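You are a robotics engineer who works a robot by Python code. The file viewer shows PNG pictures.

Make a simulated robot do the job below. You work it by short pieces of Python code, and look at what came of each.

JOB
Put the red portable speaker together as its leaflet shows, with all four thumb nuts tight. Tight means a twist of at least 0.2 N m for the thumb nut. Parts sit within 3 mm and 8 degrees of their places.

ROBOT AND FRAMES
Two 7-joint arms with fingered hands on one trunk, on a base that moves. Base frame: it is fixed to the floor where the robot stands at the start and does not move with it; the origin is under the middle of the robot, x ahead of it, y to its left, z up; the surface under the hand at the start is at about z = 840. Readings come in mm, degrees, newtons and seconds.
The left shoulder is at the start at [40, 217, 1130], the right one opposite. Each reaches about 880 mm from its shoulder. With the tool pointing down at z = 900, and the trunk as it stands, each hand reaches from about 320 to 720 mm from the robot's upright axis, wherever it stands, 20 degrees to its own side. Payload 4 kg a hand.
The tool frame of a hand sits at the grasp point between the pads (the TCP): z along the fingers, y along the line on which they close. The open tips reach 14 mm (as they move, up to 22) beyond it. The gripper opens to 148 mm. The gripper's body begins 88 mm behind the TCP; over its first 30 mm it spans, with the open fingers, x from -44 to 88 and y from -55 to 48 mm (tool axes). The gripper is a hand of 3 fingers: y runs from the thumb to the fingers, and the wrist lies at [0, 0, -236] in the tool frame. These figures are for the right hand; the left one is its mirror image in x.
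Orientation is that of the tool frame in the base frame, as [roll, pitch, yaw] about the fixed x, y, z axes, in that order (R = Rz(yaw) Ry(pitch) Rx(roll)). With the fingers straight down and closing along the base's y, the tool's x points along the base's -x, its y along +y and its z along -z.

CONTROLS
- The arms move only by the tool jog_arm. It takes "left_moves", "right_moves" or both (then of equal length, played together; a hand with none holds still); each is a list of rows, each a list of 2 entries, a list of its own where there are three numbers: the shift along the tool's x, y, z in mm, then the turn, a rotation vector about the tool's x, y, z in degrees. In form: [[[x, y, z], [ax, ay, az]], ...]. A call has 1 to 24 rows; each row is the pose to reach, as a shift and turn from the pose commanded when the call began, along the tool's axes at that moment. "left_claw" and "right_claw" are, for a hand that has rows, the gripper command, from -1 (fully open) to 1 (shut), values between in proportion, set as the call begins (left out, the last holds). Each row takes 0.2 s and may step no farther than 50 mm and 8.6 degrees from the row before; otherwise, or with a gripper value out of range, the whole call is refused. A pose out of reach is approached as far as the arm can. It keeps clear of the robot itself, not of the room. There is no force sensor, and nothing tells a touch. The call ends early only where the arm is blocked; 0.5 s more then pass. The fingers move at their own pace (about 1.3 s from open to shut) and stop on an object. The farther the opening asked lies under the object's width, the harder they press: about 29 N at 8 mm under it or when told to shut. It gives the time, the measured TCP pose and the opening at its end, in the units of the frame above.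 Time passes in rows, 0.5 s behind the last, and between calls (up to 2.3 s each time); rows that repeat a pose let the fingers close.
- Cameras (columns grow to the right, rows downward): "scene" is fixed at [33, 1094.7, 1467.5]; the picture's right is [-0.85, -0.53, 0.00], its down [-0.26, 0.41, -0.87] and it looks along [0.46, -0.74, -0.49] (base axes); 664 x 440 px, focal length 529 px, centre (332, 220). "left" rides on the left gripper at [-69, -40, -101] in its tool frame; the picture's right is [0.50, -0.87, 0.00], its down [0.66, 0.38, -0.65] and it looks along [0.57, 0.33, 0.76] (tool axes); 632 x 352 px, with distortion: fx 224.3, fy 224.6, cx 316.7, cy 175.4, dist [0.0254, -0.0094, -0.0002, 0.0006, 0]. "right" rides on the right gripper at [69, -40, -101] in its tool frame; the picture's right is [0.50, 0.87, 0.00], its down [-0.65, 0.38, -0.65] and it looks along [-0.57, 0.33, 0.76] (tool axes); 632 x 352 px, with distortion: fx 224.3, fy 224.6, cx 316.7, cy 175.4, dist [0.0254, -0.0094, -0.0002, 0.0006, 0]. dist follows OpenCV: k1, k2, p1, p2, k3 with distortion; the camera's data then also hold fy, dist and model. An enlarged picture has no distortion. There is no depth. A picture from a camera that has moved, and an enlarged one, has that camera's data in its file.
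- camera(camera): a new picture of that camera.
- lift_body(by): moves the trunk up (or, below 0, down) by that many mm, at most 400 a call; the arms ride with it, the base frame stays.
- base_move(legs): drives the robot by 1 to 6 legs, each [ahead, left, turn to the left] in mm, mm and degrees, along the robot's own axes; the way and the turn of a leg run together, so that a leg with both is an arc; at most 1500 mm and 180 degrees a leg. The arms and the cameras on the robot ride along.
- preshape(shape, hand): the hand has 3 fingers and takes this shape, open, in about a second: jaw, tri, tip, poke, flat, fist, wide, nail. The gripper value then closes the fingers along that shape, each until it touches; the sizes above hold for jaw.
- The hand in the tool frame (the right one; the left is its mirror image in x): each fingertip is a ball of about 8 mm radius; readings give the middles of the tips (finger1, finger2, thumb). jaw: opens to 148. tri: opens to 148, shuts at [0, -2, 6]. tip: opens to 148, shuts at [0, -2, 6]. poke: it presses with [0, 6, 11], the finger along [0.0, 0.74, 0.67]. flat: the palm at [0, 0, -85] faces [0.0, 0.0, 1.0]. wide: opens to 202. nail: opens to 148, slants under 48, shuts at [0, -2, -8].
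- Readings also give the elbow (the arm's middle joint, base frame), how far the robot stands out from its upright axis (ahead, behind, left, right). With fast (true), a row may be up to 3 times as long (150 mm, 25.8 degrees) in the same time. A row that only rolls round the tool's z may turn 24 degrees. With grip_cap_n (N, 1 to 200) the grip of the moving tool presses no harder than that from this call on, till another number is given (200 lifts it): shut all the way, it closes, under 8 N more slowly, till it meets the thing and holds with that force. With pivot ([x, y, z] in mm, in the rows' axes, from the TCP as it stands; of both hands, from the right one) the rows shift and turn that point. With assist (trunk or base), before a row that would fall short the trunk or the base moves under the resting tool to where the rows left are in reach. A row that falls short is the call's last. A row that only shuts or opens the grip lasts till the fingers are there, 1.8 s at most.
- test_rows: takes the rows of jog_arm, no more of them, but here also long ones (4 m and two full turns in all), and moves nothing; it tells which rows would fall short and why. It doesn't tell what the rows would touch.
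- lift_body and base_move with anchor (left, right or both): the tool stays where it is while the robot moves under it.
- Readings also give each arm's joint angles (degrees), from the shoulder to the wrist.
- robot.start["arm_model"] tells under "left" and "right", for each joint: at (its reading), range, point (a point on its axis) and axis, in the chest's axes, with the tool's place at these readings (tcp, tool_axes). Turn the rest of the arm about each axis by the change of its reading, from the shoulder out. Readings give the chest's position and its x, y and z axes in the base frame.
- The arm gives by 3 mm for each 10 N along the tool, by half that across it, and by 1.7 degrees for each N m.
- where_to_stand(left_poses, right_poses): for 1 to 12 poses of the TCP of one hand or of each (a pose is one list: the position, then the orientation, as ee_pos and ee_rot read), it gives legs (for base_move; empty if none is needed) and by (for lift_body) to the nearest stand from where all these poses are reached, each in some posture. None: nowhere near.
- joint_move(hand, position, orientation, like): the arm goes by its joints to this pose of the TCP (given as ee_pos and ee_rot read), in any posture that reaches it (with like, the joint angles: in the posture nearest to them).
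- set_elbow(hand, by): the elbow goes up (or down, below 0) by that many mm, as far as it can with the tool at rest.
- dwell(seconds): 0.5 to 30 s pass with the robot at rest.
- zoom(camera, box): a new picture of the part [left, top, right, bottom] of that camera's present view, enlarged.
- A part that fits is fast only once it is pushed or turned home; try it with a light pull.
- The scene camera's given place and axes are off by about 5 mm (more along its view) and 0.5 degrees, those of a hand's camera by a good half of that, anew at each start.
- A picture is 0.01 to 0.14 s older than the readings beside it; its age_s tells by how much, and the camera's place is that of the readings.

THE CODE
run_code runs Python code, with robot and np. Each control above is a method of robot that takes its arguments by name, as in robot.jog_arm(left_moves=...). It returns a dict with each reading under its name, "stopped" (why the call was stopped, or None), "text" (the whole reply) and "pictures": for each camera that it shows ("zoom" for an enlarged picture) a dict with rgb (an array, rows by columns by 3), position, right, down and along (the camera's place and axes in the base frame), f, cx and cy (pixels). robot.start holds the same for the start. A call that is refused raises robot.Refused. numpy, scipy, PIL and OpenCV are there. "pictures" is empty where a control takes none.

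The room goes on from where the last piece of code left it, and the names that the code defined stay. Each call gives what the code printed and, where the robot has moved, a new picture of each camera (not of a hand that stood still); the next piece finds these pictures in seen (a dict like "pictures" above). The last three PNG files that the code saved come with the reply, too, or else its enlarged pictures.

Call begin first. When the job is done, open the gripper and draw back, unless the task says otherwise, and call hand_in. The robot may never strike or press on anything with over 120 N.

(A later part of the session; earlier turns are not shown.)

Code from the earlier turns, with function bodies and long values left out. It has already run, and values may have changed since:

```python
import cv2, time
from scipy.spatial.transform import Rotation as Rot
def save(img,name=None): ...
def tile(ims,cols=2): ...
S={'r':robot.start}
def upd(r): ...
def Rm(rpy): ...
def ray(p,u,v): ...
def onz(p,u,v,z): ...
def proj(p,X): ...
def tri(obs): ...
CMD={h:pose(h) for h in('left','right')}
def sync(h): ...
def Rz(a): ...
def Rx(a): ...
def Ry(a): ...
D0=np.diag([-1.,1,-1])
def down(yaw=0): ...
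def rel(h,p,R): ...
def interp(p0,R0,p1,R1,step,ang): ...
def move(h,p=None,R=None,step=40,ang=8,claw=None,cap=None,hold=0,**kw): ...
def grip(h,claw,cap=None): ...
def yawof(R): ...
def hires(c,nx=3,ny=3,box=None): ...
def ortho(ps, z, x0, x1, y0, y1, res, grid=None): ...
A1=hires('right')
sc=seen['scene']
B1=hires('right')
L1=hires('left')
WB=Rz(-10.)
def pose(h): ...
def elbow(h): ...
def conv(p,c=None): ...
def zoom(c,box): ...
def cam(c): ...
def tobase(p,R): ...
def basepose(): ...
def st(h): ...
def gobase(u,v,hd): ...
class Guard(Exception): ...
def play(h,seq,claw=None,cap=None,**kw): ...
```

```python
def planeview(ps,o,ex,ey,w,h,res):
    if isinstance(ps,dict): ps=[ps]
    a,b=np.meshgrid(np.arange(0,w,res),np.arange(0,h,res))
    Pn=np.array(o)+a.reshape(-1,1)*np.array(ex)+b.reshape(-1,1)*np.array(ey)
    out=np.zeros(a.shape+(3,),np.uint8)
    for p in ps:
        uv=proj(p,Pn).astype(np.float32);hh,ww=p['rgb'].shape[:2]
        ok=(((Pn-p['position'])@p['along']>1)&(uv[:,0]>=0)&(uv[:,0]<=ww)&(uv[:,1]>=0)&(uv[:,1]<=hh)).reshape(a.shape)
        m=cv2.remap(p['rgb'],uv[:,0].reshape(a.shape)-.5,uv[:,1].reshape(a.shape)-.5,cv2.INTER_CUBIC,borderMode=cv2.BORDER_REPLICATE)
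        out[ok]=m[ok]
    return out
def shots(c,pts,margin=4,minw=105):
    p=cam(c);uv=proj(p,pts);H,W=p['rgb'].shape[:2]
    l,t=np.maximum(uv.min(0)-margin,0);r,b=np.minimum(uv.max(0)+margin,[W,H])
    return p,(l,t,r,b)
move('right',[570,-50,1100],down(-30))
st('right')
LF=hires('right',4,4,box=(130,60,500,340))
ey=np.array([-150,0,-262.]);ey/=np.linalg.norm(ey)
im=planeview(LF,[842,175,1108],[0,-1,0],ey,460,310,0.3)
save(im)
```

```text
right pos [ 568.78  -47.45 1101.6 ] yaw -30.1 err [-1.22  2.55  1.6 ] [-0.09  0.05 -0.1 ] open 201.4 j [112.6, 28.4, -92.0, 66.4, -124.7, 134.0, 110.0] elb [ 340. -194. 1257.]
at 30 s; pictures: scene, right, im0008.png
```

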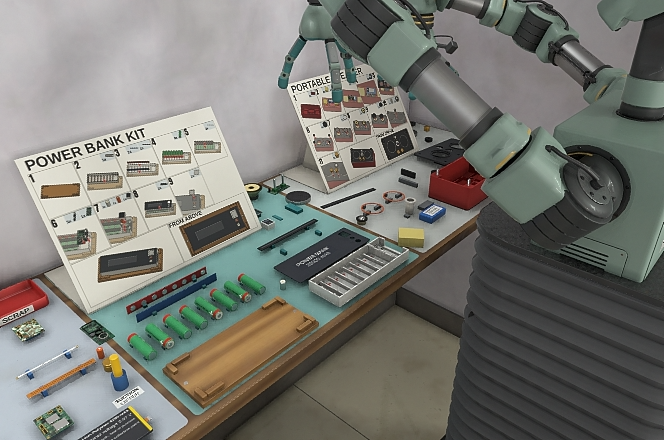

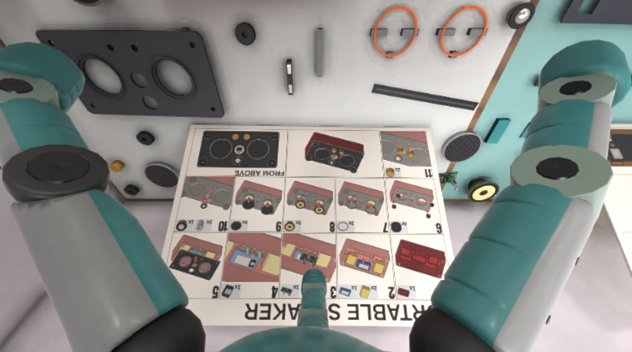

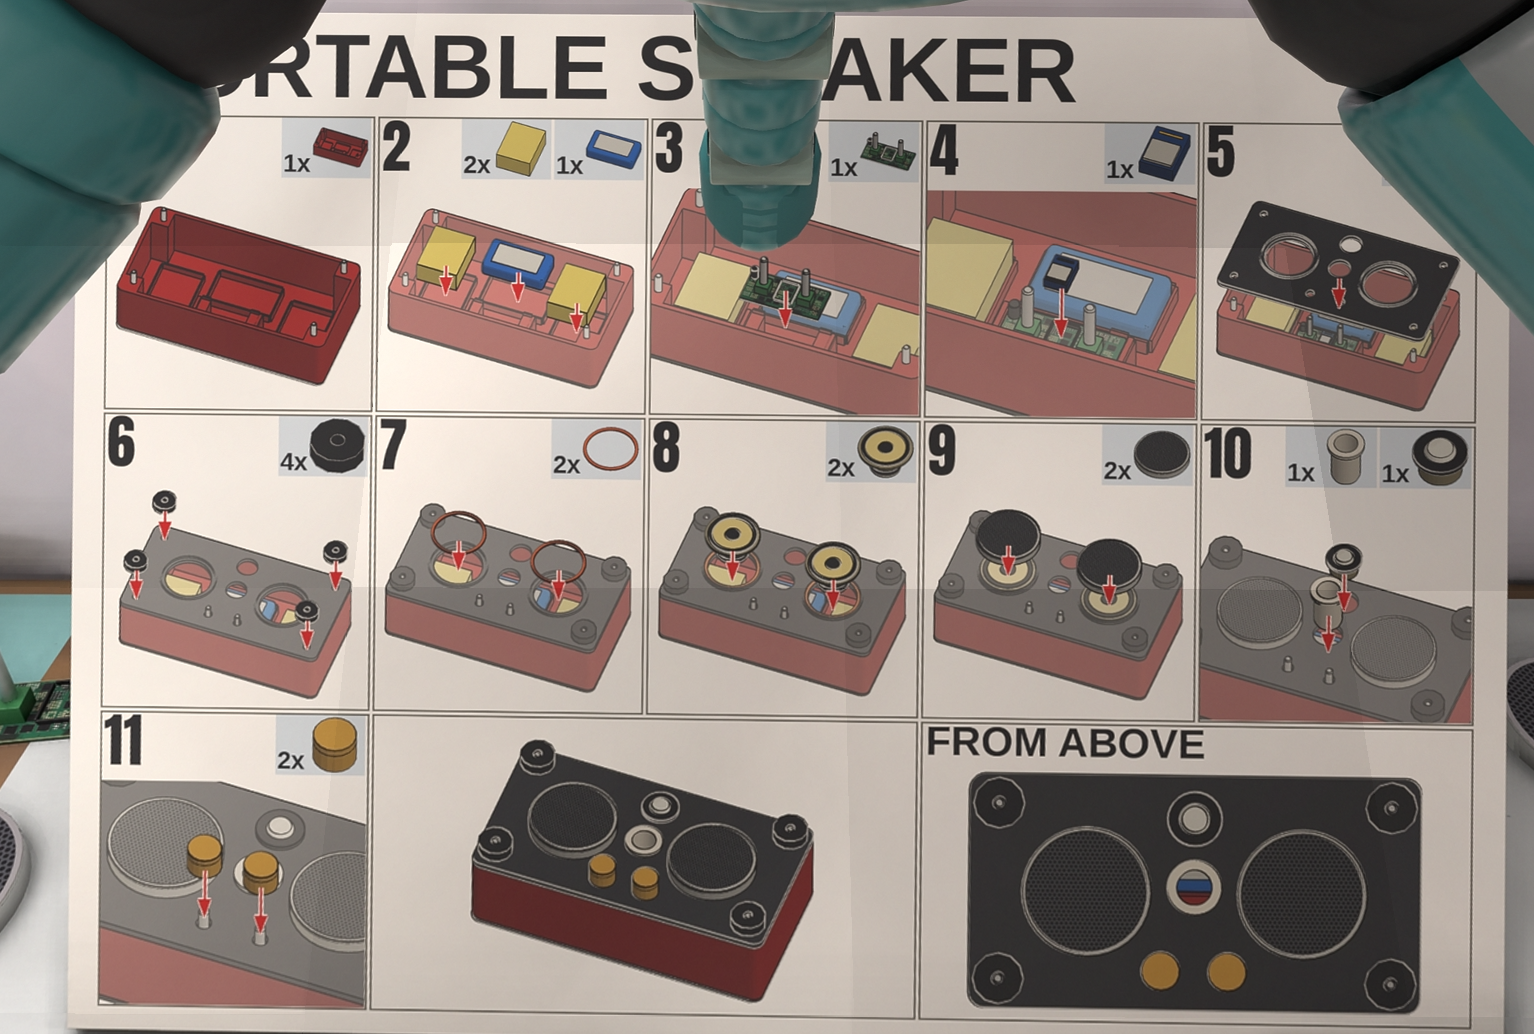

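```python
move('right',[590,-50,1090],down(-30))
LF2=hires('right',4,2,box=(205,205,415,300))
im=planeview(LF2,np.array([842,175-105,1108])+ey*30,[0,-1,0],ey,260,100,0.15)
save(im)
move('right',[440,-200,1080],down(-30),step=30);st('right')
move('right',[400,-290,1060],Rz(-30)@Rz(30)@Ry(25)@Rz(-30)@D0,step=30);st('right')
C1=hires('right',4,3,box=(80,0,560,300))
save(ortho(C1,840,300,750,-520,-100,0.4,50))
```

```text
right pos [ 438.29 -198.3  1081.5 ] yaw -30.0 err [-1.71  1.7   1.5 ] [ 0.22 -0.01 -0.  ] open 201.4 j [118.0, 59.7, -93.9, 98.4, -124.8, 137.4, 108.9] elb [ 220. -350. 1227.]
right pos [ 399.75 -288.97 1062.4 ] yaw -32.4 err [-0.25  1.03  2.4 ] [ 0.11 -0.04  0.05] open 201.4 j [130.1, 54.8, -128.5, 77.4, -125.6, 153.2, 72.1] elb [ 215. -334. 1262.]
at 35 s; pictures: scene, right, im0009.png, im0010.png
```

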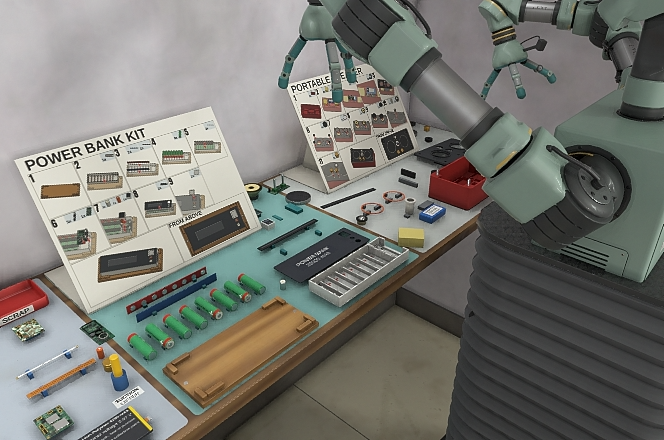

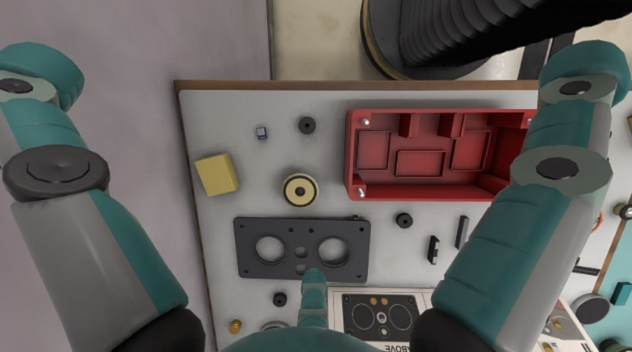

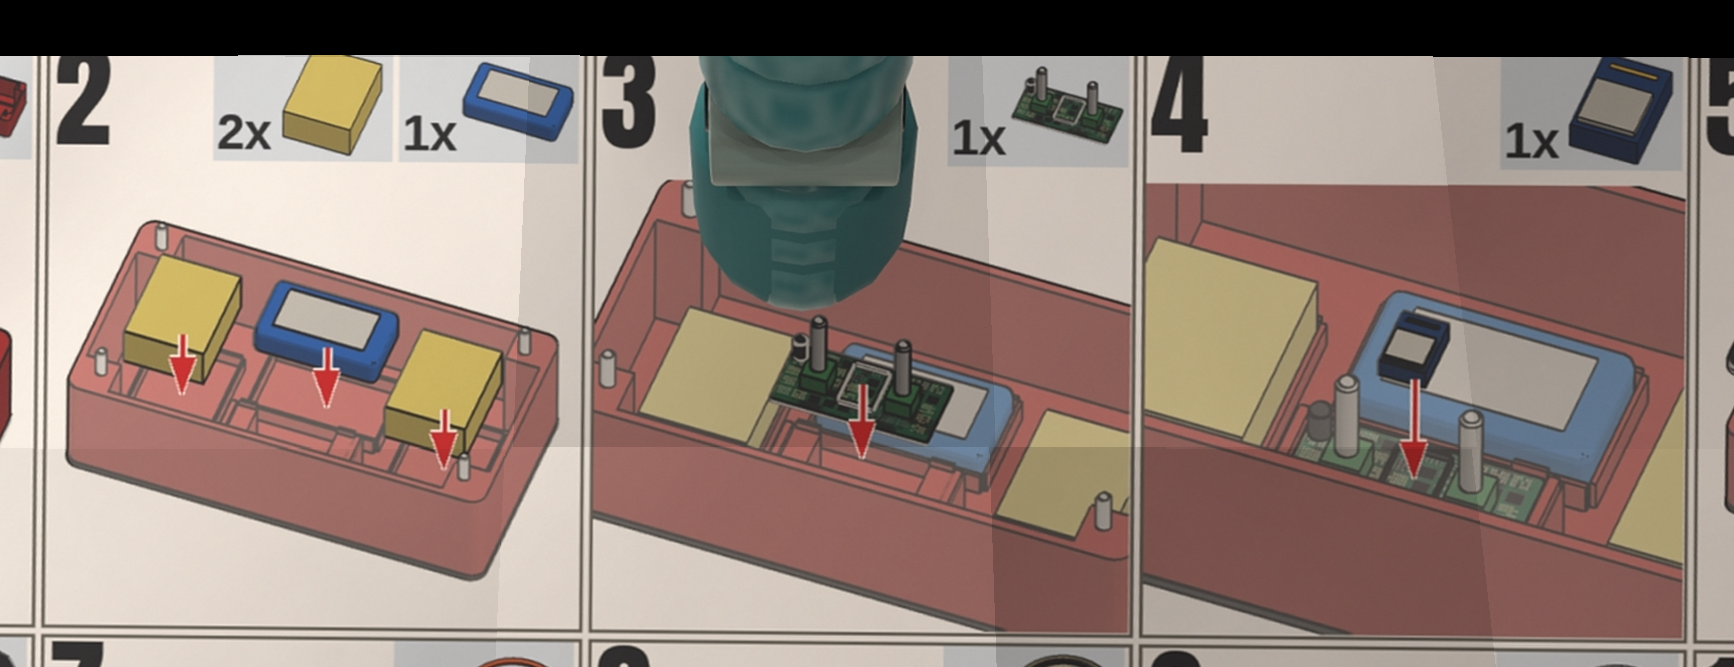

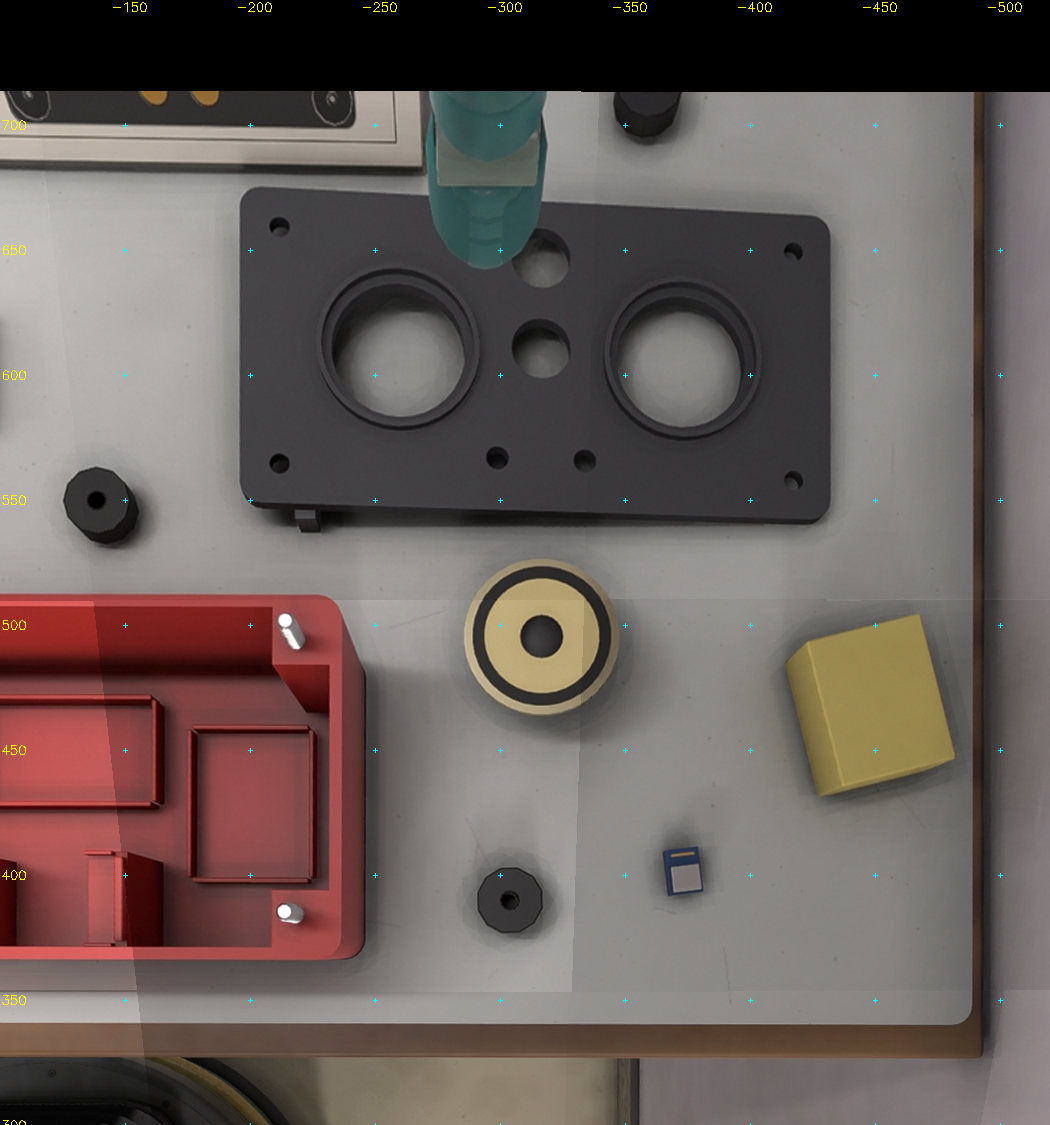

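```python
ims=[zoom('scene',b)['rgb'] for b in ([50,300,200,400],[380,105,490,178],[170,200,330,306],[0,270,160,376])]
save(tile(ims))
ims=[zoom('right',b)['rgb'] for b in ([190,270,350,352],[470,230,632,330])]
save(tile(ims))
```

```text
at 35 s; pictures: im0011.png, im0012.png
```

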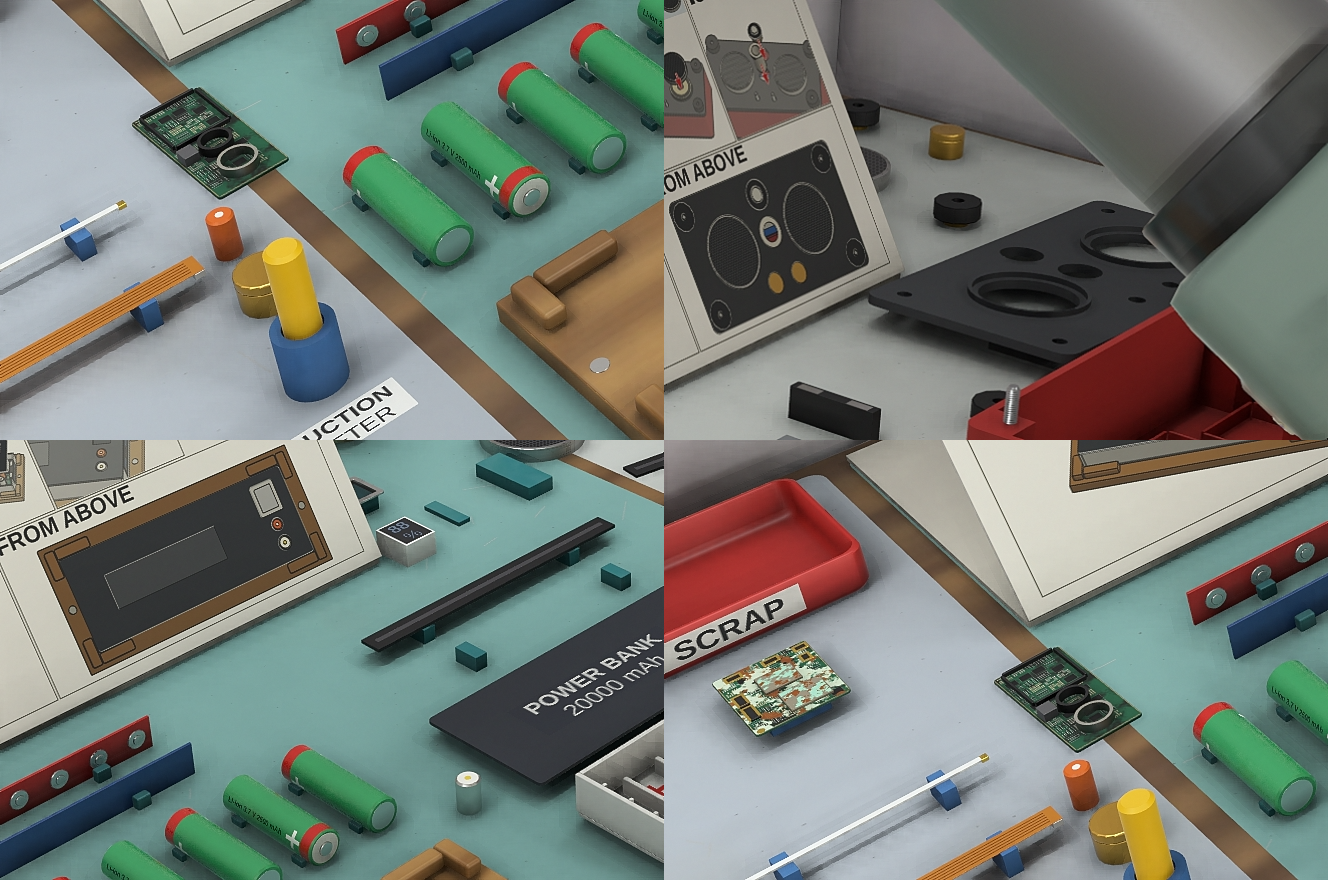

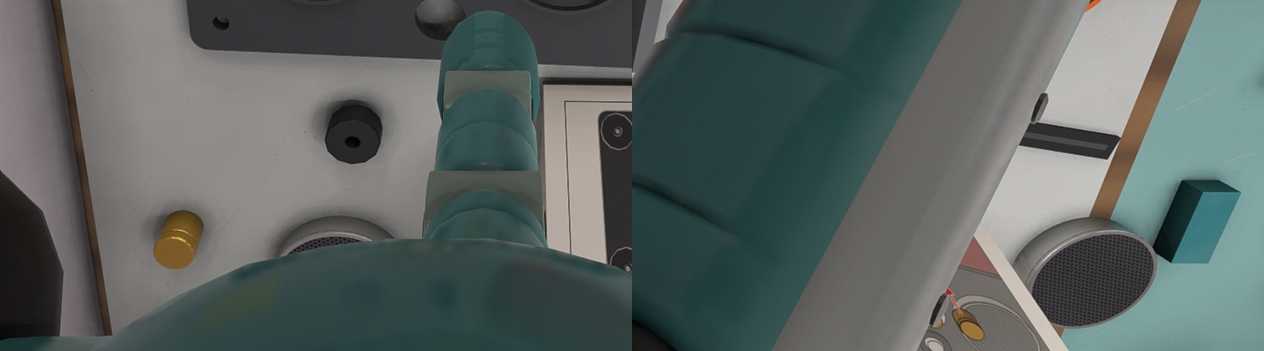

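```python
LO=np.array([842,175,1108.]);LEX=np.array([0,-1.,0]);LEY=ey.copy()
LCOR=[LO+a*LEX+b*LEY for a in(20,440) for b in (30,305)]
def leafshot(h):
    p,box=shots(h,LCOR)
    t=hires(h,3,3,box=box)
    return dict(h=h,tiles=t,tool=pose(h),cmd=CMD[h],img=planeview(t,LO,LEX,LEY,460,310,0.4))
CAL=[]
move('right',[480,-120,1080],down(-30),step=30)
plist=[([560,-50,1080],-30,0,0),([600,-60,1020],-30,-20,0),([520,-110,1000],0,-15,0),([560,-130,1090],25,0,0),([600,-120,1040],45,0,-15),([560,-60,1120],-10,15,0),
       ([580,0,1050],-60,0,0),([560,30,1000],-75,-10,15),([620,20,1100],-75,10,0),([520,-20,1030],-45,-25,10),([500,-60,1100],-30,-10,-15),([610,-50,1010],-30,0,0)]
for p,yaw,ty,tx in plist:
    move('right',p,Ry(ty)@Rx(tx)@down(yaw),hold=1);st('right')
    CAL.append(leafshot('right'))
save(cv2.resize(tile([c['img'] for c in CAL],4),None,fx=0.33,fy=0.33,interpolation=cv2.INTER_AREA))
```

```text
right pos [ 558.86  -48.19 1081.  ] yaw -30.0 err [-1.14  1.81  1.  ] [ 0.09 -0.05 -0.  ] open 201.4 j [110.9, 30.9, -91.6, 72.4, -123.2, 130.8, 115.4] elb [ 339. -212. 1245.]
right pos [ 599.86  -60.15 1022.5 ] yaw -31.5 err [-0.14 -0.15  2.5 ] [-0.48 -0.02 -0.06] open 201.4 j [99.1, 39.1, -82.5, 91.1, -134.8, 110.7, 135.4] elb [ 326. -256. 1180.]
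right pos [ 519.08 -108.21 1001.3 ] yaw 0.2 err [-0.92  1.79  1.3 ] [-0.1   0.1   0.17] open 201.4 j [101.6, 51.8, -87.0, 106.3, -128.0, 110.7, 108.3] elb [ 274. -318. 1181.]
right pos [ 560.16 -129.29 1092.  ] yaw 24.8 err [0.16 0.71 2.  ] [-0.13  0.05 -0.2 ] open 201.4 j [117.3, 37.0, -102.4, 68.9, -116.9, 127.3, 51.1] elb [ 306. -242. 1268.]
right pos [ 598.23 -120.04 1041.3 ] yaw 44.1 err [-1.77 -0.04  1.3 ] [-0.02  0.2   0.07] open 201.4 j [113.8, 26.7, -111.2, 63.6, -121.9, 122.5, 34.6] elb [ 343. -188. 1256.]
right pos [ 559.52  -59.44 1121.5 ] yaw -10.1 err [-0.48  0.56  1.5 ] [-0.24 -0.03  0.31] open 201.4 j [118.9, 16.4, -117.1, 39.9, -116.5, 151.2, 58.0] elb [ 349. -126. 1290.]
right pos [ 578.28    0.63 1052.  ] yaw -60.0 err [-1.72  0.63  2.  ] [-0.31 -0.06 -0.  ] open 201.4 j [104.3, 24.0, -84.8, 68.3, -130.9, 132.6, 147.1] elb [ 364. -168. 1216.]
right pos [ 558.4    32.15 1002.4 ] yaw -72.4 err [-1.6   2.15  2.4 ] [-0.03  0.4  -0.05] open 201.4 j [79.7, 30.2, -53.2, 91.8, -146.2, 130.2, 172.7] elb [ 354. -209. 1086.]
right pos [ 615.31   22.69 1091.6 ] yaw -74.8 err [-4.69  2.69 -8.4 ] [ 1.68 -2.31  0.27] open 201.4 j [109.1, 0.8, -97.7, 15.2, -135.1, 149.1, 119.6] elb [ 377.  -22. 1244.]
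right pos [ 513.99  -16.6  1015.4 ] yaw -45.8 err [ -6.01   3.4  -14.6 ] [ 1.59 -2.32 -0.11] open 201.4 j [86.4, 47.9, -65.9, 119.3, -138.1, 108.6, 166.7] elb [ 294. -300. 1123.]
right pos [ 492.3   -57.69 1082.2 ] yaw -31.0 err [ -7.7    2.31 -17.8 ] [ 1.8  -2.07 -0.04] open 201.4 j [114.7, 37.4, -91.0, 103.8, -134.5, 134.8, 135.9] elb [ 311. -250. 1254.]
right pos [605.51 -46.15 997.9 ] yaw -29.9 err [ -4.49   3.85 -12.1 ] [ 1.55 -2.51  0.13] open 201.4 j [99.5, 29.2, -86.9, 67.4, -126.6, 120.0, 117.6] elb [ 358. -198. 1186.]
at 61 s; pictures: scene, right, im0013.png
```

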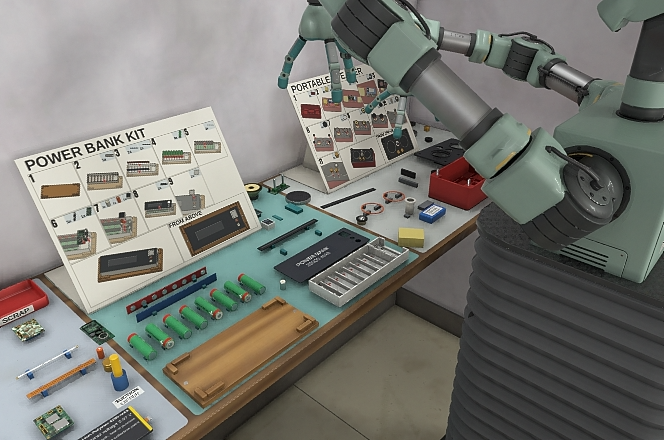

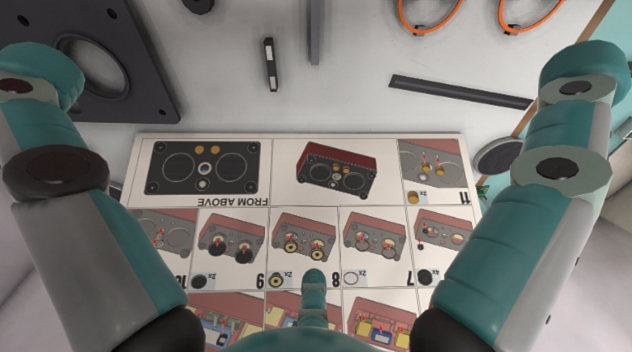

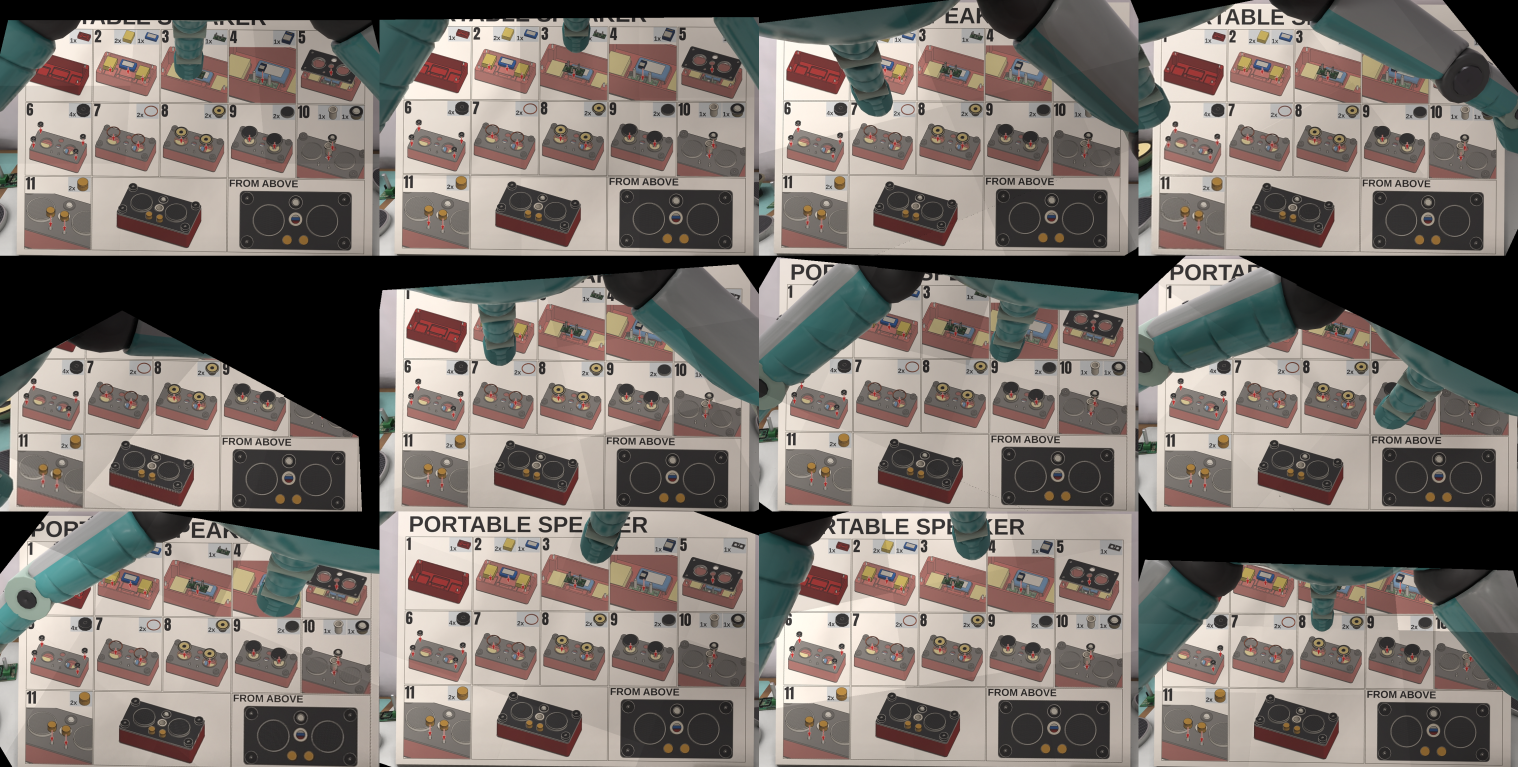

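```python
from scipy.optimize import least_squares
sync('right')
def play(h,seq,claw=None,cap=None,tol=5,**kw):
    i=0
    while i<len(seq):
        ev=elbow('right')[1]
        room=max(8,(ev+435)*0.9) if h=='right' else 1e9
        ch=seq[i:i+24];n=len(ch);p0,R0=CMD[h]
        for k,(p,R) in enumerate(ch):
            a=np.linalg.norm(rel(h,p,R)[1])
            w=np.linalg.norm((p-236*R[:,2])-(p0-236*R0[:,2]))
            if a>165 or w>room: n=max(k,1);break
        ch=ch[:n]
        a={h+'_moves':[rel(h,p,R) for p,R in ch]}
        if claw is not None: a[h+'_claw']=float(claw)
        if cap is not None: a['grip_cap_n']=cap
        a.update(kw)
        r=upd(robot.jog_arm(**a))
        CMD[h]=(np.array(ch[-1][0],float),ch[-1][1])
        if r.get('stopped'):
            sync(h); st(h); raise Guard(r['stopped'])
        extra=[l for l in r['text'].split('\n') if not l.startswith(('clock','left_','right_','trunk t','robot x','stands','chest','right joints','left joints')) and l.strip()]
        if extra: print('TEXT:',extra)
        if 'short' in r['text']:
            st(h);sync(h); raise Guard('fell short')
        pm,Rm_=pose(h)
        if np.linalg.norm(pm-CMD[h][0])>tol: print('WARN err',pm-CMD[h][0])
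        e2=elbow('right')[1]
        if h=='right' and e2<-405 and e2<ev-2: st(h); raise Guard('elbow near wall')
        i+=n
    return True
sift=cv2.SIFT_create(4000)
def feats(img):
    g=cv2.cvtColor(img,cv2.COLOR_RGB2GRAY);m=np.zeros_like(g);m[60:-10,55:-30]=255
    return sift.detectAndCompute(g,m)
def camRt(p): return np.stack([p['right'],p['down'],p['along']],1),np.array(p['position'])
def matchview(ref,c):
    k0,d0=ref['kd'];k1,d1=c['kd']
    ms=cv2.BFMatcher().knnMatch(d0,d1,k=2)
    g=[m for m,n in ms if m.distance<0.75*n.distance]
    a=np.array([k0[m.queryIdx].pt for m in g]);b=np.array([k1[m.trainIdx].pt for m in g])
    H,inl=cv2.findHomography(a,b,cv2.RANSAC,1.0);inl=inl.ravel()>0
    return a[inl],b[inl]
def tonorm(c,px):
    X=LO+px[:,:1]*0.4*LEX+px[:,1:]*0.4*LEY
    R,t=camRt(c['tiles'][0]);q=(X-t)@R
    return q/q[:,2:]
def calib(CAL,refi=1):
    for c in CAL:
        if 'kd' not in c: c['kd']=feats(c['img'])
    ref=CAL[refi];obs=[]
    rng=np.random.default_rng(0)
    for i,c in enumerate(CAL):
        if i==refi: continue
        a,b=matchview(ref,c);s=rng.permutation(len(a))[:120]
        obs.append((i,tonorm(ref,a[s]),tonorm(c,b[s])))
    hs=sorted(set(c['h'] for c in CAL));n=len(CAL);N0=np.cross(LEX,LEY)
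    def camof(x,i):
        c=CAL[i];R,t=camRt(c['tiles'][0]);tp,tR=c['tool']
        he=x[3+6*hs.index(c['h']):][:6];e=x[3+6*len(hs)+6*i:][:6]
        R=R@Rot.from_rotvec(he[3:],degrees=True).as_matrix();t=t+tR@he[:3]
        E=Rot.from_rotvec(e[3:],degrees=True).as_matrix()
        return E@R,tp+E@(t-tp)+e[:3]
    def f(x):
        Nn=N0+x[0]*LEX+x[1]*LEY;Nn/=np.linalg.norm(Nn);o=LO+230*LEX+155*LEY+x[2]*N0
        R0,t0=camof(x,refi);r=[]
        for i,a,b in obs:
            d=a@R0.T;X=t0+d*(((o-t0)@Nn)/(d@Nn))[:,None]
            R,t=camof(x,i);q=(X-t)@R
            r.append(((q/q[:,2:]-b)[:,:2]/0.0008).ravel())
        r.append(x[3:3+6*len(hs)]/np.tile([3,3,3,.4,.4,.4],len(hs)))
        r.append(x[3+6*len(hs):]/np.tile([.6,.6,.6,.15,.15,.15],n))
        return np.concatenate(r)
    s=least_squares(f,np.zeros(3+6*len(hs)+6*n))
    cov=np.linalg.inv(s.jac.T@s.jac);sd=np.sqrt(np.diag(cov))
    print('rms',np.sqrt(np.mean(s.fun**2)),[len(o[1]) for o in obs]);print('plane',s.x[:3])
    for k,h in enumerate(hs): print(h,s.x[3+6*k:9+6*k],sd[3+6*k:9+6*k])
    print(s.x[3+6*len(hs):].reshape(-1,6))
    return {h:s.x[3+6*k:9+6*k] for k,h in enumerate(hs)},s
HE,sol=calib(CAL)
for c in CAL[:3]:
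    R,t=camRt(c['tiles'][0]);tp,tR=c['tool'];print(tR.T@(t-tp),(tR.T@R).round(4).tolist())
```

```text
rms 0.33207770614150744 [120, 120, 120, 120, 120, 120, 120, 120, 120, 120, 120]
plane [ 0.01  0.   -7.9 ]
right [ 3.72 -0.35  0.95  0.05  0.06 -0.21] [0.66 0.55 0.9  0.07 0.1  0.13]
[[ 0.29  0.45  0.01  0.03  0.01  0.  ]
 [ 0.83  0.85 -0.71  0.01  0.01  0.02]
 [-0.08  0.28  0.52  0.11 -0.06  0.15]
 [-1.11 -0.04  0.22  0.02  0.   -0.02]
 [ 0.42 -0.28 -0.4  -0.05 -0.02  0.05]
 [ 0.78 -0.18  0.23 -0.08 -0.03 -0.01]
 [-1.37  0.33  0.33 -0.01 -0.01  0.  ]
 [ 0.26 -0.41  0.11 -0.01  0.01 -0.02]
 [ 0.06 -0.63  0.05 -0.08  0.03 -0.03]
 [ 0.66  0.23 -1.05 -0.03  0.12 -0.02]
 [-0.57  0.17 -0.03  0.09  0.02 -0.03]
 [-0.18 -0.76  0.71  0.03 -0.    0.01]]
[  68.55  -41.03 -101.57] [[0.5003, -0.6552, -0.5662], [0.8659, 0.3795, 0.326], [0.0013, -0.6532, 0.7571]]
[  70.4   -40.15 -102.34] [[0.4993, -0.6566, -0.5652], [0.8664, 0.3767, 0.3278], [-0.0024, -0.6534, 0.757]]
[  70.05  -40.3  -100.83] [[0.4996, -0.6562, -0.5656], [0.8663, 0.3781, 0.3267], [-0.0006, -0.6531, 0.7571]]
at 61 s; pictures: none, as the robot has not moved
```

```python
move('right',[520,-60,1030],down(-30))
print(S['r']['clock'],S['r']['right_ee_pos'],S['r']['right_ee_rot'],list(S['r']['pictures'].keys()))
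for k in range(3):
    r=robot.camera(camera='right');print(list(r.keys()) if k==0 else '',r.get('clock'),r.get('right_ee_pos'),r['pictures']['right']['position'],r['pictures']['right']['along']*100)
for k in range(3):
    r=upd(robot.dwell(seconds=0.5));p=robot.camera(camera='right')['pictures']['right'];print(r['clock'],r['right_ee_pos'],r['right_ee_rot'],p['position'],p['along']*100)
ims=[]
for k in range(5):
    move('right');r=S['r'];p=robot.zoom(camera='right',box=[260,100,365,158])['pictures']['zoom'];ims.append(cv2.cvtColor(p['rgb'],cv2.COLOR_RGB2GRAY).astype(np.float32))
    print(r['clock'],r['right_ee_pos'],r['right_ee_rot'],p['position'],p['along']*100,cv2.phaseCorrelate(ims[0],ims[-1])[0])
```

```text
62.0 [501.2, -149.5, 1028.4] [179.7, -0.2, 140.2] []
['stopped', 'text', 'taken', 'pictures'] None None [ 423.8 -136.1 1131.1] [ 64.48 -10.78 -75.68]
 None None [ 423.8 -136.1 1131.1] [ 64.48 -10.78 -75.68]
 None None [ 423.8 -136.1 1131.1] [ 64.48 -10.78 -75.68]
62.5 [501.1, -149.5, 1028.6] [179.8, -0.3, 140.2] [ 423.8 -136.2 1131.5] [ 64.4  -10.76 -75.74]
63.0 [501.3, -149.4, 1028.5] [179.8, -0.3, 140.2] [ 423.9 -136.1 1131.4] [ 64.4  -10.76 -75.74]
63.5 [501.3, -149.4, 1028.5] [179.8, -0.3, 140.2] [ 424.  -136.1 1131.3] [ 64.4  -10.75 -75.75]
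63.8 [501.3, -149.5, 1028.5] [179.8, -0.3, 140.2] [ 424.  -136.2 1131.3] [ 64.4  -10.75 -75.75] (0.0, -5.684341886080802e-14)
64.1 [501.3, -149.5, 1028.5] [179.8, -0.3, 140.2] [ 424.  -136.2 1131.3] [ 64.4  -10.76 -75.75] (0.05496717501762305, -0.05491033274262236)
64.4 [501.3, -149.5, 1028.5] [179.8, -0.3, 140.2] [ 424.  -136.2 1131.3] [ 64.4  -10.76 -75.74] (0.08607430505554703, -0.058076606035200484)
64.7 [501.3, -149.5, 1028.5] [179.8, -0.3, 140.2] [ 424.  -136.2 1131.3] [ 64.4  -10.76 -75.74] (0.10547581892939206, -0.06457151638113601)
65.0 [501.3, -149.5, 1028.5] [179.8, -0.3, 140.2] [ 424.  -136.2 1131.3] [ 64.4  -10.76 -75.74] (0.1006924755105274, -0.08333512674528265)
at 65 s; pictures: scene, right, 273_zoom.png, 275_zoom.png, 277_zoom.png
```

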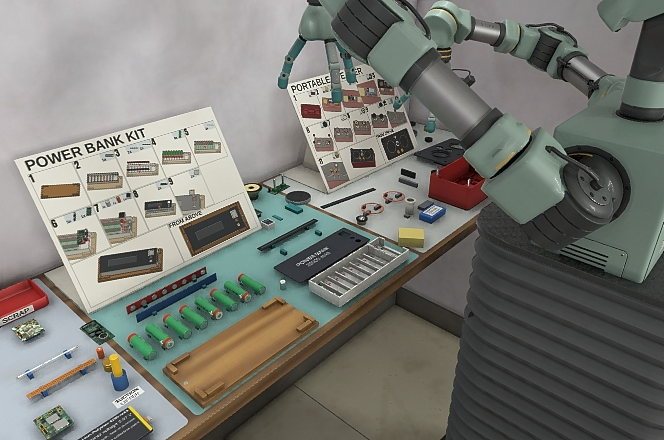

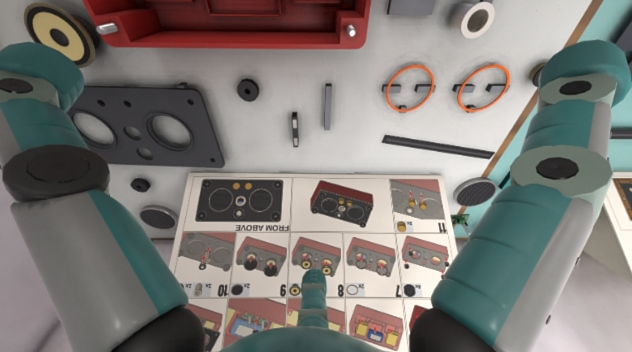

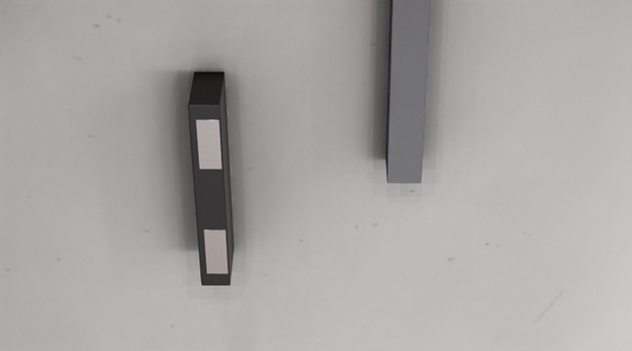

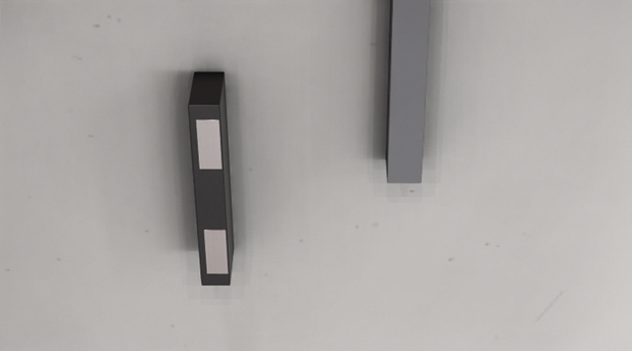

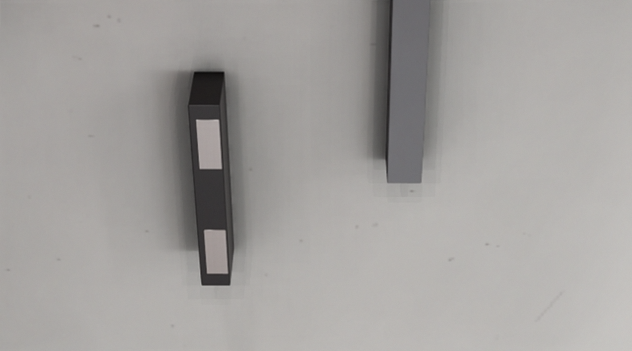

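```python
def refined(CAL,x,i,hs=['right']):
    c=CAL[i];R,t=camRt(c['tiles'][0]);tp,tR=c['tool']
    he=x[3+6*hs.index(c['h']):][:6];e=x[3+6*len(hs)+6*i:][:6]
    R=R@Rot.from_rotvec(he[3:],degrees=True).as_matrix();t=t+tR@he[:3]
    E=Rot.from_rotvec(e[3:],degrees=True).as_matrix()
    return E@R,tp+E@(t-tp)+e[:3]
RT=[refined(CAL,sol.x,i) for i in range(12)]
def fitmount(key,idx):
    R0=Rot.from_matrix([CAL[i][key][1].T@RT[i][0] for i in idx]).mean().as_matrix()
    def f(x):
        G=Rot.from_rotvec(x[3:6],degrees=True).as_matrix();r=[]
        for i in idx:
            p,R=CAL[i][key];c=np.array([560,-50,1050.]);p=c+G@(p-c)+x[:3];R=G@R
            r+=list((p+R@x[6:9]-RT[i][1])/0.3)+list(Rot.from_matrix(R@R0@Rot.from_rotvec(x[9:],degrees=True).as_matrix()@RT[i][0].T).as_rotvec(degrees=True)/0.08)
        return np.array(r+list(x[:3]/3)+list(x[3:6]/.5))
    s=least_squares(f,np.r_[np.zeros(6),69,-40,-101,0,0,0]);print(key,s.x);print(s.fun[:-6].reshape(-1,6)*[.3,.3,.3,.08,.08,.08]);return s.x,R0
fitmount('cmd',range(7));fitmount('tool',range(12));
print(np.mean([c['tool'][1].T@(c['tiles'][0]['position']-c['tool'][0]) for c in CAL],0))
```

```text
cmd [  -1.54    0.11    1.63   -0.11    0.18    0.27   73.45  -38.92 -100.23   -0.17   -0.16    0.22]
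[[ 0.    0.64  0.54 -0.21  0.02  0.06]
 [-0.37 -0.44 -0.51  0.23 -0.01  0.1 ]
 [-0.04 -0.25  0.77 -0.05 -0.09 -0.2 ]
 [-0.11 -0.01 -1.08  0.1  -0.05  0.13]
 [ 0.38  0.15  1.4   0.03 -0.    0.07]
 [-0.61  0.3  -1.15  0.02  0.08 -0.22]
 [ 0.77 -0.39  0.01  0.05  0.11  0.1 ]]
tool [  -0.46   -0.58   -1.38    0.01    0.02    0.14   73.11  -39.26 -101.69   -0.02   -0.1     0.09]
[[-0.37  1.07 -0.31  0.07 -0.02  0.01]
 [ 0.04 -0.99  0.11 -0.09 -0.01  0.02]
 [ 0.02  0.6   0.23 -0.07  0.04 -0.08]
 [ 0.73  0.08 -0.85 -0.02  0.01 -0.12]
 [ 0.09 -0.46  1.   -0.02  0.18  0.05]
 [ 0.14 -0.26 -1.45 -0.07  0.08  0.03]
 [-0.18 -0.46  0.18  0.01 -0.    0.05]
 [ 0.47  0.29  0.96  0.02  0.15  0.02]
 [-0.41 -0.21  0.19  0.02 -0.04  0.07]
 [-0.24 -0.72  0.64  0.05 -0.14 -0.09]
 [ 0.43  0.83 -1.16  0.   -0.12  0.08]
 [-0.71  0.24  0.46 -0.06 -0.06 -0.03]]
[  69.37  -39.78 -101.38]
at 65 s; pictures: none, as the robot has not moved
```

```python
def decomp(R):
    z=R[:,2];ax=np.cross([0,0,-1.],z);s=np.linalg.norm(ax);a=np.arctan2(s,-z[2])
    tv=ax/s*a if s>1e-9 else np.zeros(3)
    y=yawof(Rot.from_rotvec(-tv).as_matrix()@R)
    return tv,(y+100)%360-100
def interp(p0,R0,p1,R1,step,ang):
    t0,y0=decomp(R0);t1,y1=decomp(R1)
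    if np.degrees(Rot.from_matrix(R0.T@R1).magnitude())<40: y1=y0+(y1-y0+180)%360-180
    tot=abs(y1-y0)+np.degrees(np.linalg.norm(t1-t0))
    n=int(max(1,np.ceil(np.linalg.norm(p1-p0)/step-1e-6),np.ceil(tot/ang-1e-6)))
    return [(p0+(p1-p0)*k/n,Rot.from_rotvec(t0+(t1-t0)*k/n).as_matrix()@down(y0+(y1-y0)*k/n)) for k in range(1,n+1)]
def ori(yaw,tilt=0,toward=0):
    # fingers lean by tilt so that they point toward the heading 'toward'
    return Rz(toward)@Ry(-tilt)@Rz(-toward)@down(yaw)
move('right',[430,-230,1050],down(-30));st('right')
upd(robot.preshape(shape='wide',hand='left'))
move('left',[540,300,1120],down(200));st('left')
plist=[([600,130,1080],190,0,0),([600,120,1020],200,-15,0),([540,130,1000],165,-15,0),([580,160,1090],150,0,0),([600,150,1030],135,0,10),([580,110,1080],175,10,-10),
       ([600,90,1040],225,0,0),([580,100,1000],240,-10,-15),([520,120,1030],210,-20,-10),([610,100,1010],195,0,0)]
CL=[]
for p,yaw,ty,tx in plist:
    move('left',p,Ry(ty)@Rx(tx)@down(yaw),hold=1);st('left')
    CL.append(leafshot('left'))
save(cv2.resize(tile([c['img'] for c in CL],4),None,fx=0.33,fy=0.33,interpolation=cv2.INTER_AREA))
```

```text
right pos [ 430.2  -227.86 1049.9 ] yaw -29.8 err [ 0.2   2.14 -0.1 ] [0.32 0.16 0.2 ] open 201.4 j [114.5, 64.8, -93.4, 100.5, -126.1, 134.8, 107.0] elb [ 197. -364. 1203.]
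left pos [ 538.54  302.   1122.  ] yaw -160.0 err [-1.46  2.    2.  ] [-0.22  0.03  0.  ] open 200.1 j [114.1, 22.3, -89.1, 71.8, -121.4, 134.1, 112.6] elb [ 349.  497. 1272.]
TEXT: ['left hand out of reach, approached as far as the arm can: row 5 (row 5: the arm is stretched; short by 4.0 mm and 0.0 degrees)']
left pos [ 600.17  134.46 1084.4 ] yaw -170.0 err [0.17 4.46 4.4 ] [-0.31  0.05  0.  ] open 200.1 j [109.3, -17.9, -92.9, 10.4, -127.3, 134.4, 79.9] elb [ 350.  245. 1239.]
Traceback (most recent call last):
  File "code16", line 22, in <module>
    move('left',p,Ry(ty)@Rx(tx)@down(yaw),hold=1);st('left')
    ~~~~^^^^^^^^^^^^^^^^^^^^^^^^^^^^^^^^^^^^^^^^^
  File "code4", line 40, in move
    return play(h,seq,claw,cap,**kw)
  File "code13", line 25, in play
    st(h);sync(h); raise Guard('fell short')
                   ^^^^^^^^^^^^^^^^^^^^^^^^^
Guard: fell short
at 77 s; pictures: scene, right, left
```

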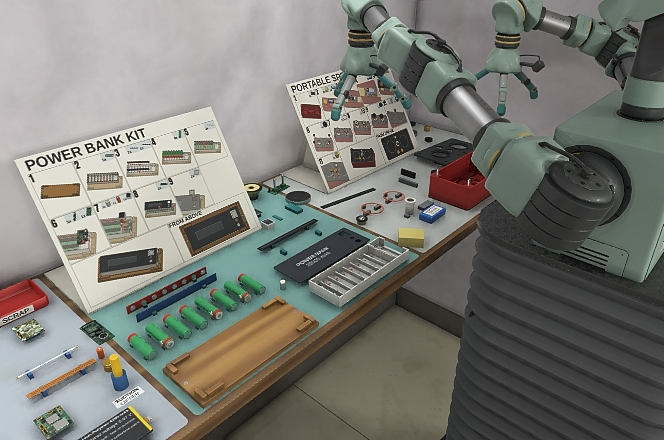

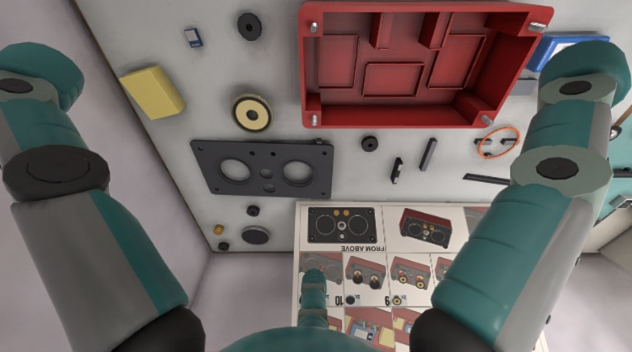

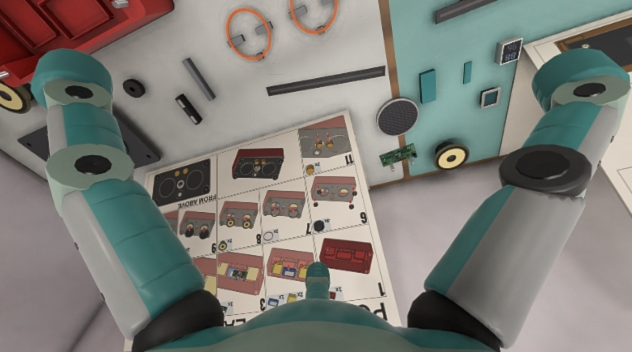

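```python
CL=[leafshot('left')]
plist=[([590,130,1020],200,-15,0),([540,130,1000],165,-15,0),([560,160,1070],150,0,0),([570,150,1020],135,0,0),([540,120,1060],175,5,-10),
       ([560,110,1040],225,0,0),([570,110,1000],240,-10,-15),([520,120,1030],210,-20,-10),([570,110,1010],195,0,0)]
for p,yaw,ty,tx in plist:
    try: move('left',p,Ry(ty)@Rx(tx)@down(yaw),hold=1)
    except Guard as e: print(e)
    CL.append(leafshot('left'))
st('left')
ALL=CAL+CL
HE,sol=calib(ALL)
NOM={};MOUNT={}
for h in('left','right'):
    cs=[c for c in ALL if c['h']==h]
    npos=np.mean([c['tool'][1].T@(c['tiles'][0]['position']-c['tool'][0]) for c in cs],0)
    nR=Rot.from_matrix([c['tool'][1].T@camRt(c['tiles'][0])[0] for c in cs]).mean().as_matrix()
    print(h,npos,nR.round(4).tolist())
    NOM[h]=(npos,nR);MOUNT[h]=(npos+HE[h][:3],nR@Rot.from_rotvec(HE[h][3:],degrees=True).as_matrix())
print(MOUNT)
```

```text
left pos [ 567.56  110.33 1008.1 ] yaw -165.0 err [-2.44  0.33 -1.9 ] [ 0.15 -0.17  0.  ] open 200.1 j [100.9, -5.7, -83.3, 48.8, -130.4, 126.1, 116.1] elb [ 384.  320. 1192.]
rms 0.32500813749021684 [120, 120, 120, 120, 120, 120, 120, 120, 120, 120, 120, 120, 120, 120, 120, 120, 120, 120, 120, 120, 120]
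plane [ 0.01  0.   -8.75]
left [-4.8  -3.18 -4.7   0.11 -0.38 -0.09] [0.44 0.44 0.71 0.07 0.08 0.09]
right [ 2.99  0.38  0.88  0.05 -0.02 -0.12] [0.4  0.4  0.69 0.06 0.08 0.09]
[[ 0.22  0.44 -0.06  0.04  0.01  0.  ]
 [ 0.77  0.81 -0.69 -0.03  0.02  0.01]
 [ 0.22  0.36  0.67  0.08 -0.07  0.14]
 [-1.   -0.08  0.07  0.03  0.01 -0.03]
 [ 0.56 -0.62 -0.14 -0.04  0.01  0.04]
 [ 0.67 -0.33  0.13 -0.04 -0.02 -0.02]
 [-1.41  0.37  0.4  -0.01 -0.01 -0.  ]
 [ 0.52 -0.2   0.44 -0.02 -0.02 -0.03]
 [-0.1  -0.6   0.03 -0.06  0.04 -0.04]
 [ 1.16  0.4  -1.   -0.08  0.1  -0.03]
 [-0.24  0.19 -0.21  0.07  0.04 -0.03]
 [-0.45 -0.85  0.99  0.03 -0.    0.  ]
 [-0.06 -0.74 -0.31  0.06  0.    0.  ]
 [-0.12  0.1   1.23 -0.01 -0.04  0.  ]
 [-1.21  0.24 -0.77  0.05  0.11 -0.04]
 [ 0.39 -0.02 -0.19 -0.07  0.    0.02]
 [-0.35  0.2   0.36  0.06 -0.    0.01]
 [ 0.73  0.03 -0.01 -0.05 -0.02 -0.07]
 [-0.7   0.11 -0.28 -0.06 -0.04  0.08]
 [-0.25  0.16 -0.1   0.01 -0.02  0.08]
 [-0.52  0.84 -0.2   0.07  0.06 -0.02]
 [ 1.17 -0.83 -0.35 -0.01 -0.04 -0.06]]
left [ -68.91  -40.   -100.89] [[0.4995, 0.6559, 0.5659], [-0.8663, 0.3775, 0.3271], [0.001, -0.6536, 0.7568]]
right [  69.37  -39.78 -101.38] [[0.5004, -0.6556, -0.5655], [0.8658, 0.3784, 0.3273], [-0.0006, -0.6534, 0.757]]
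{'left': (array([ -73.71,  -43.18, -105.59]), array([[ 0.5 ,  0.66,  0.56],
       [-0.86,  0.38,  0.33],
       [ 0.01, -0.65,  0.76]])), 'right': (array([  72.36,  -39.4 , -100.5 ]), array([[ 0.5 , -0.66, -0.57],
       [ 0.87,  0.38,  0.33],
       [ 0.  , -0.65,  0.76]]))}
at 92 s; pictures: scene, left, 392_zoom.png, 393_zoom.png, 394_zoom.png
```

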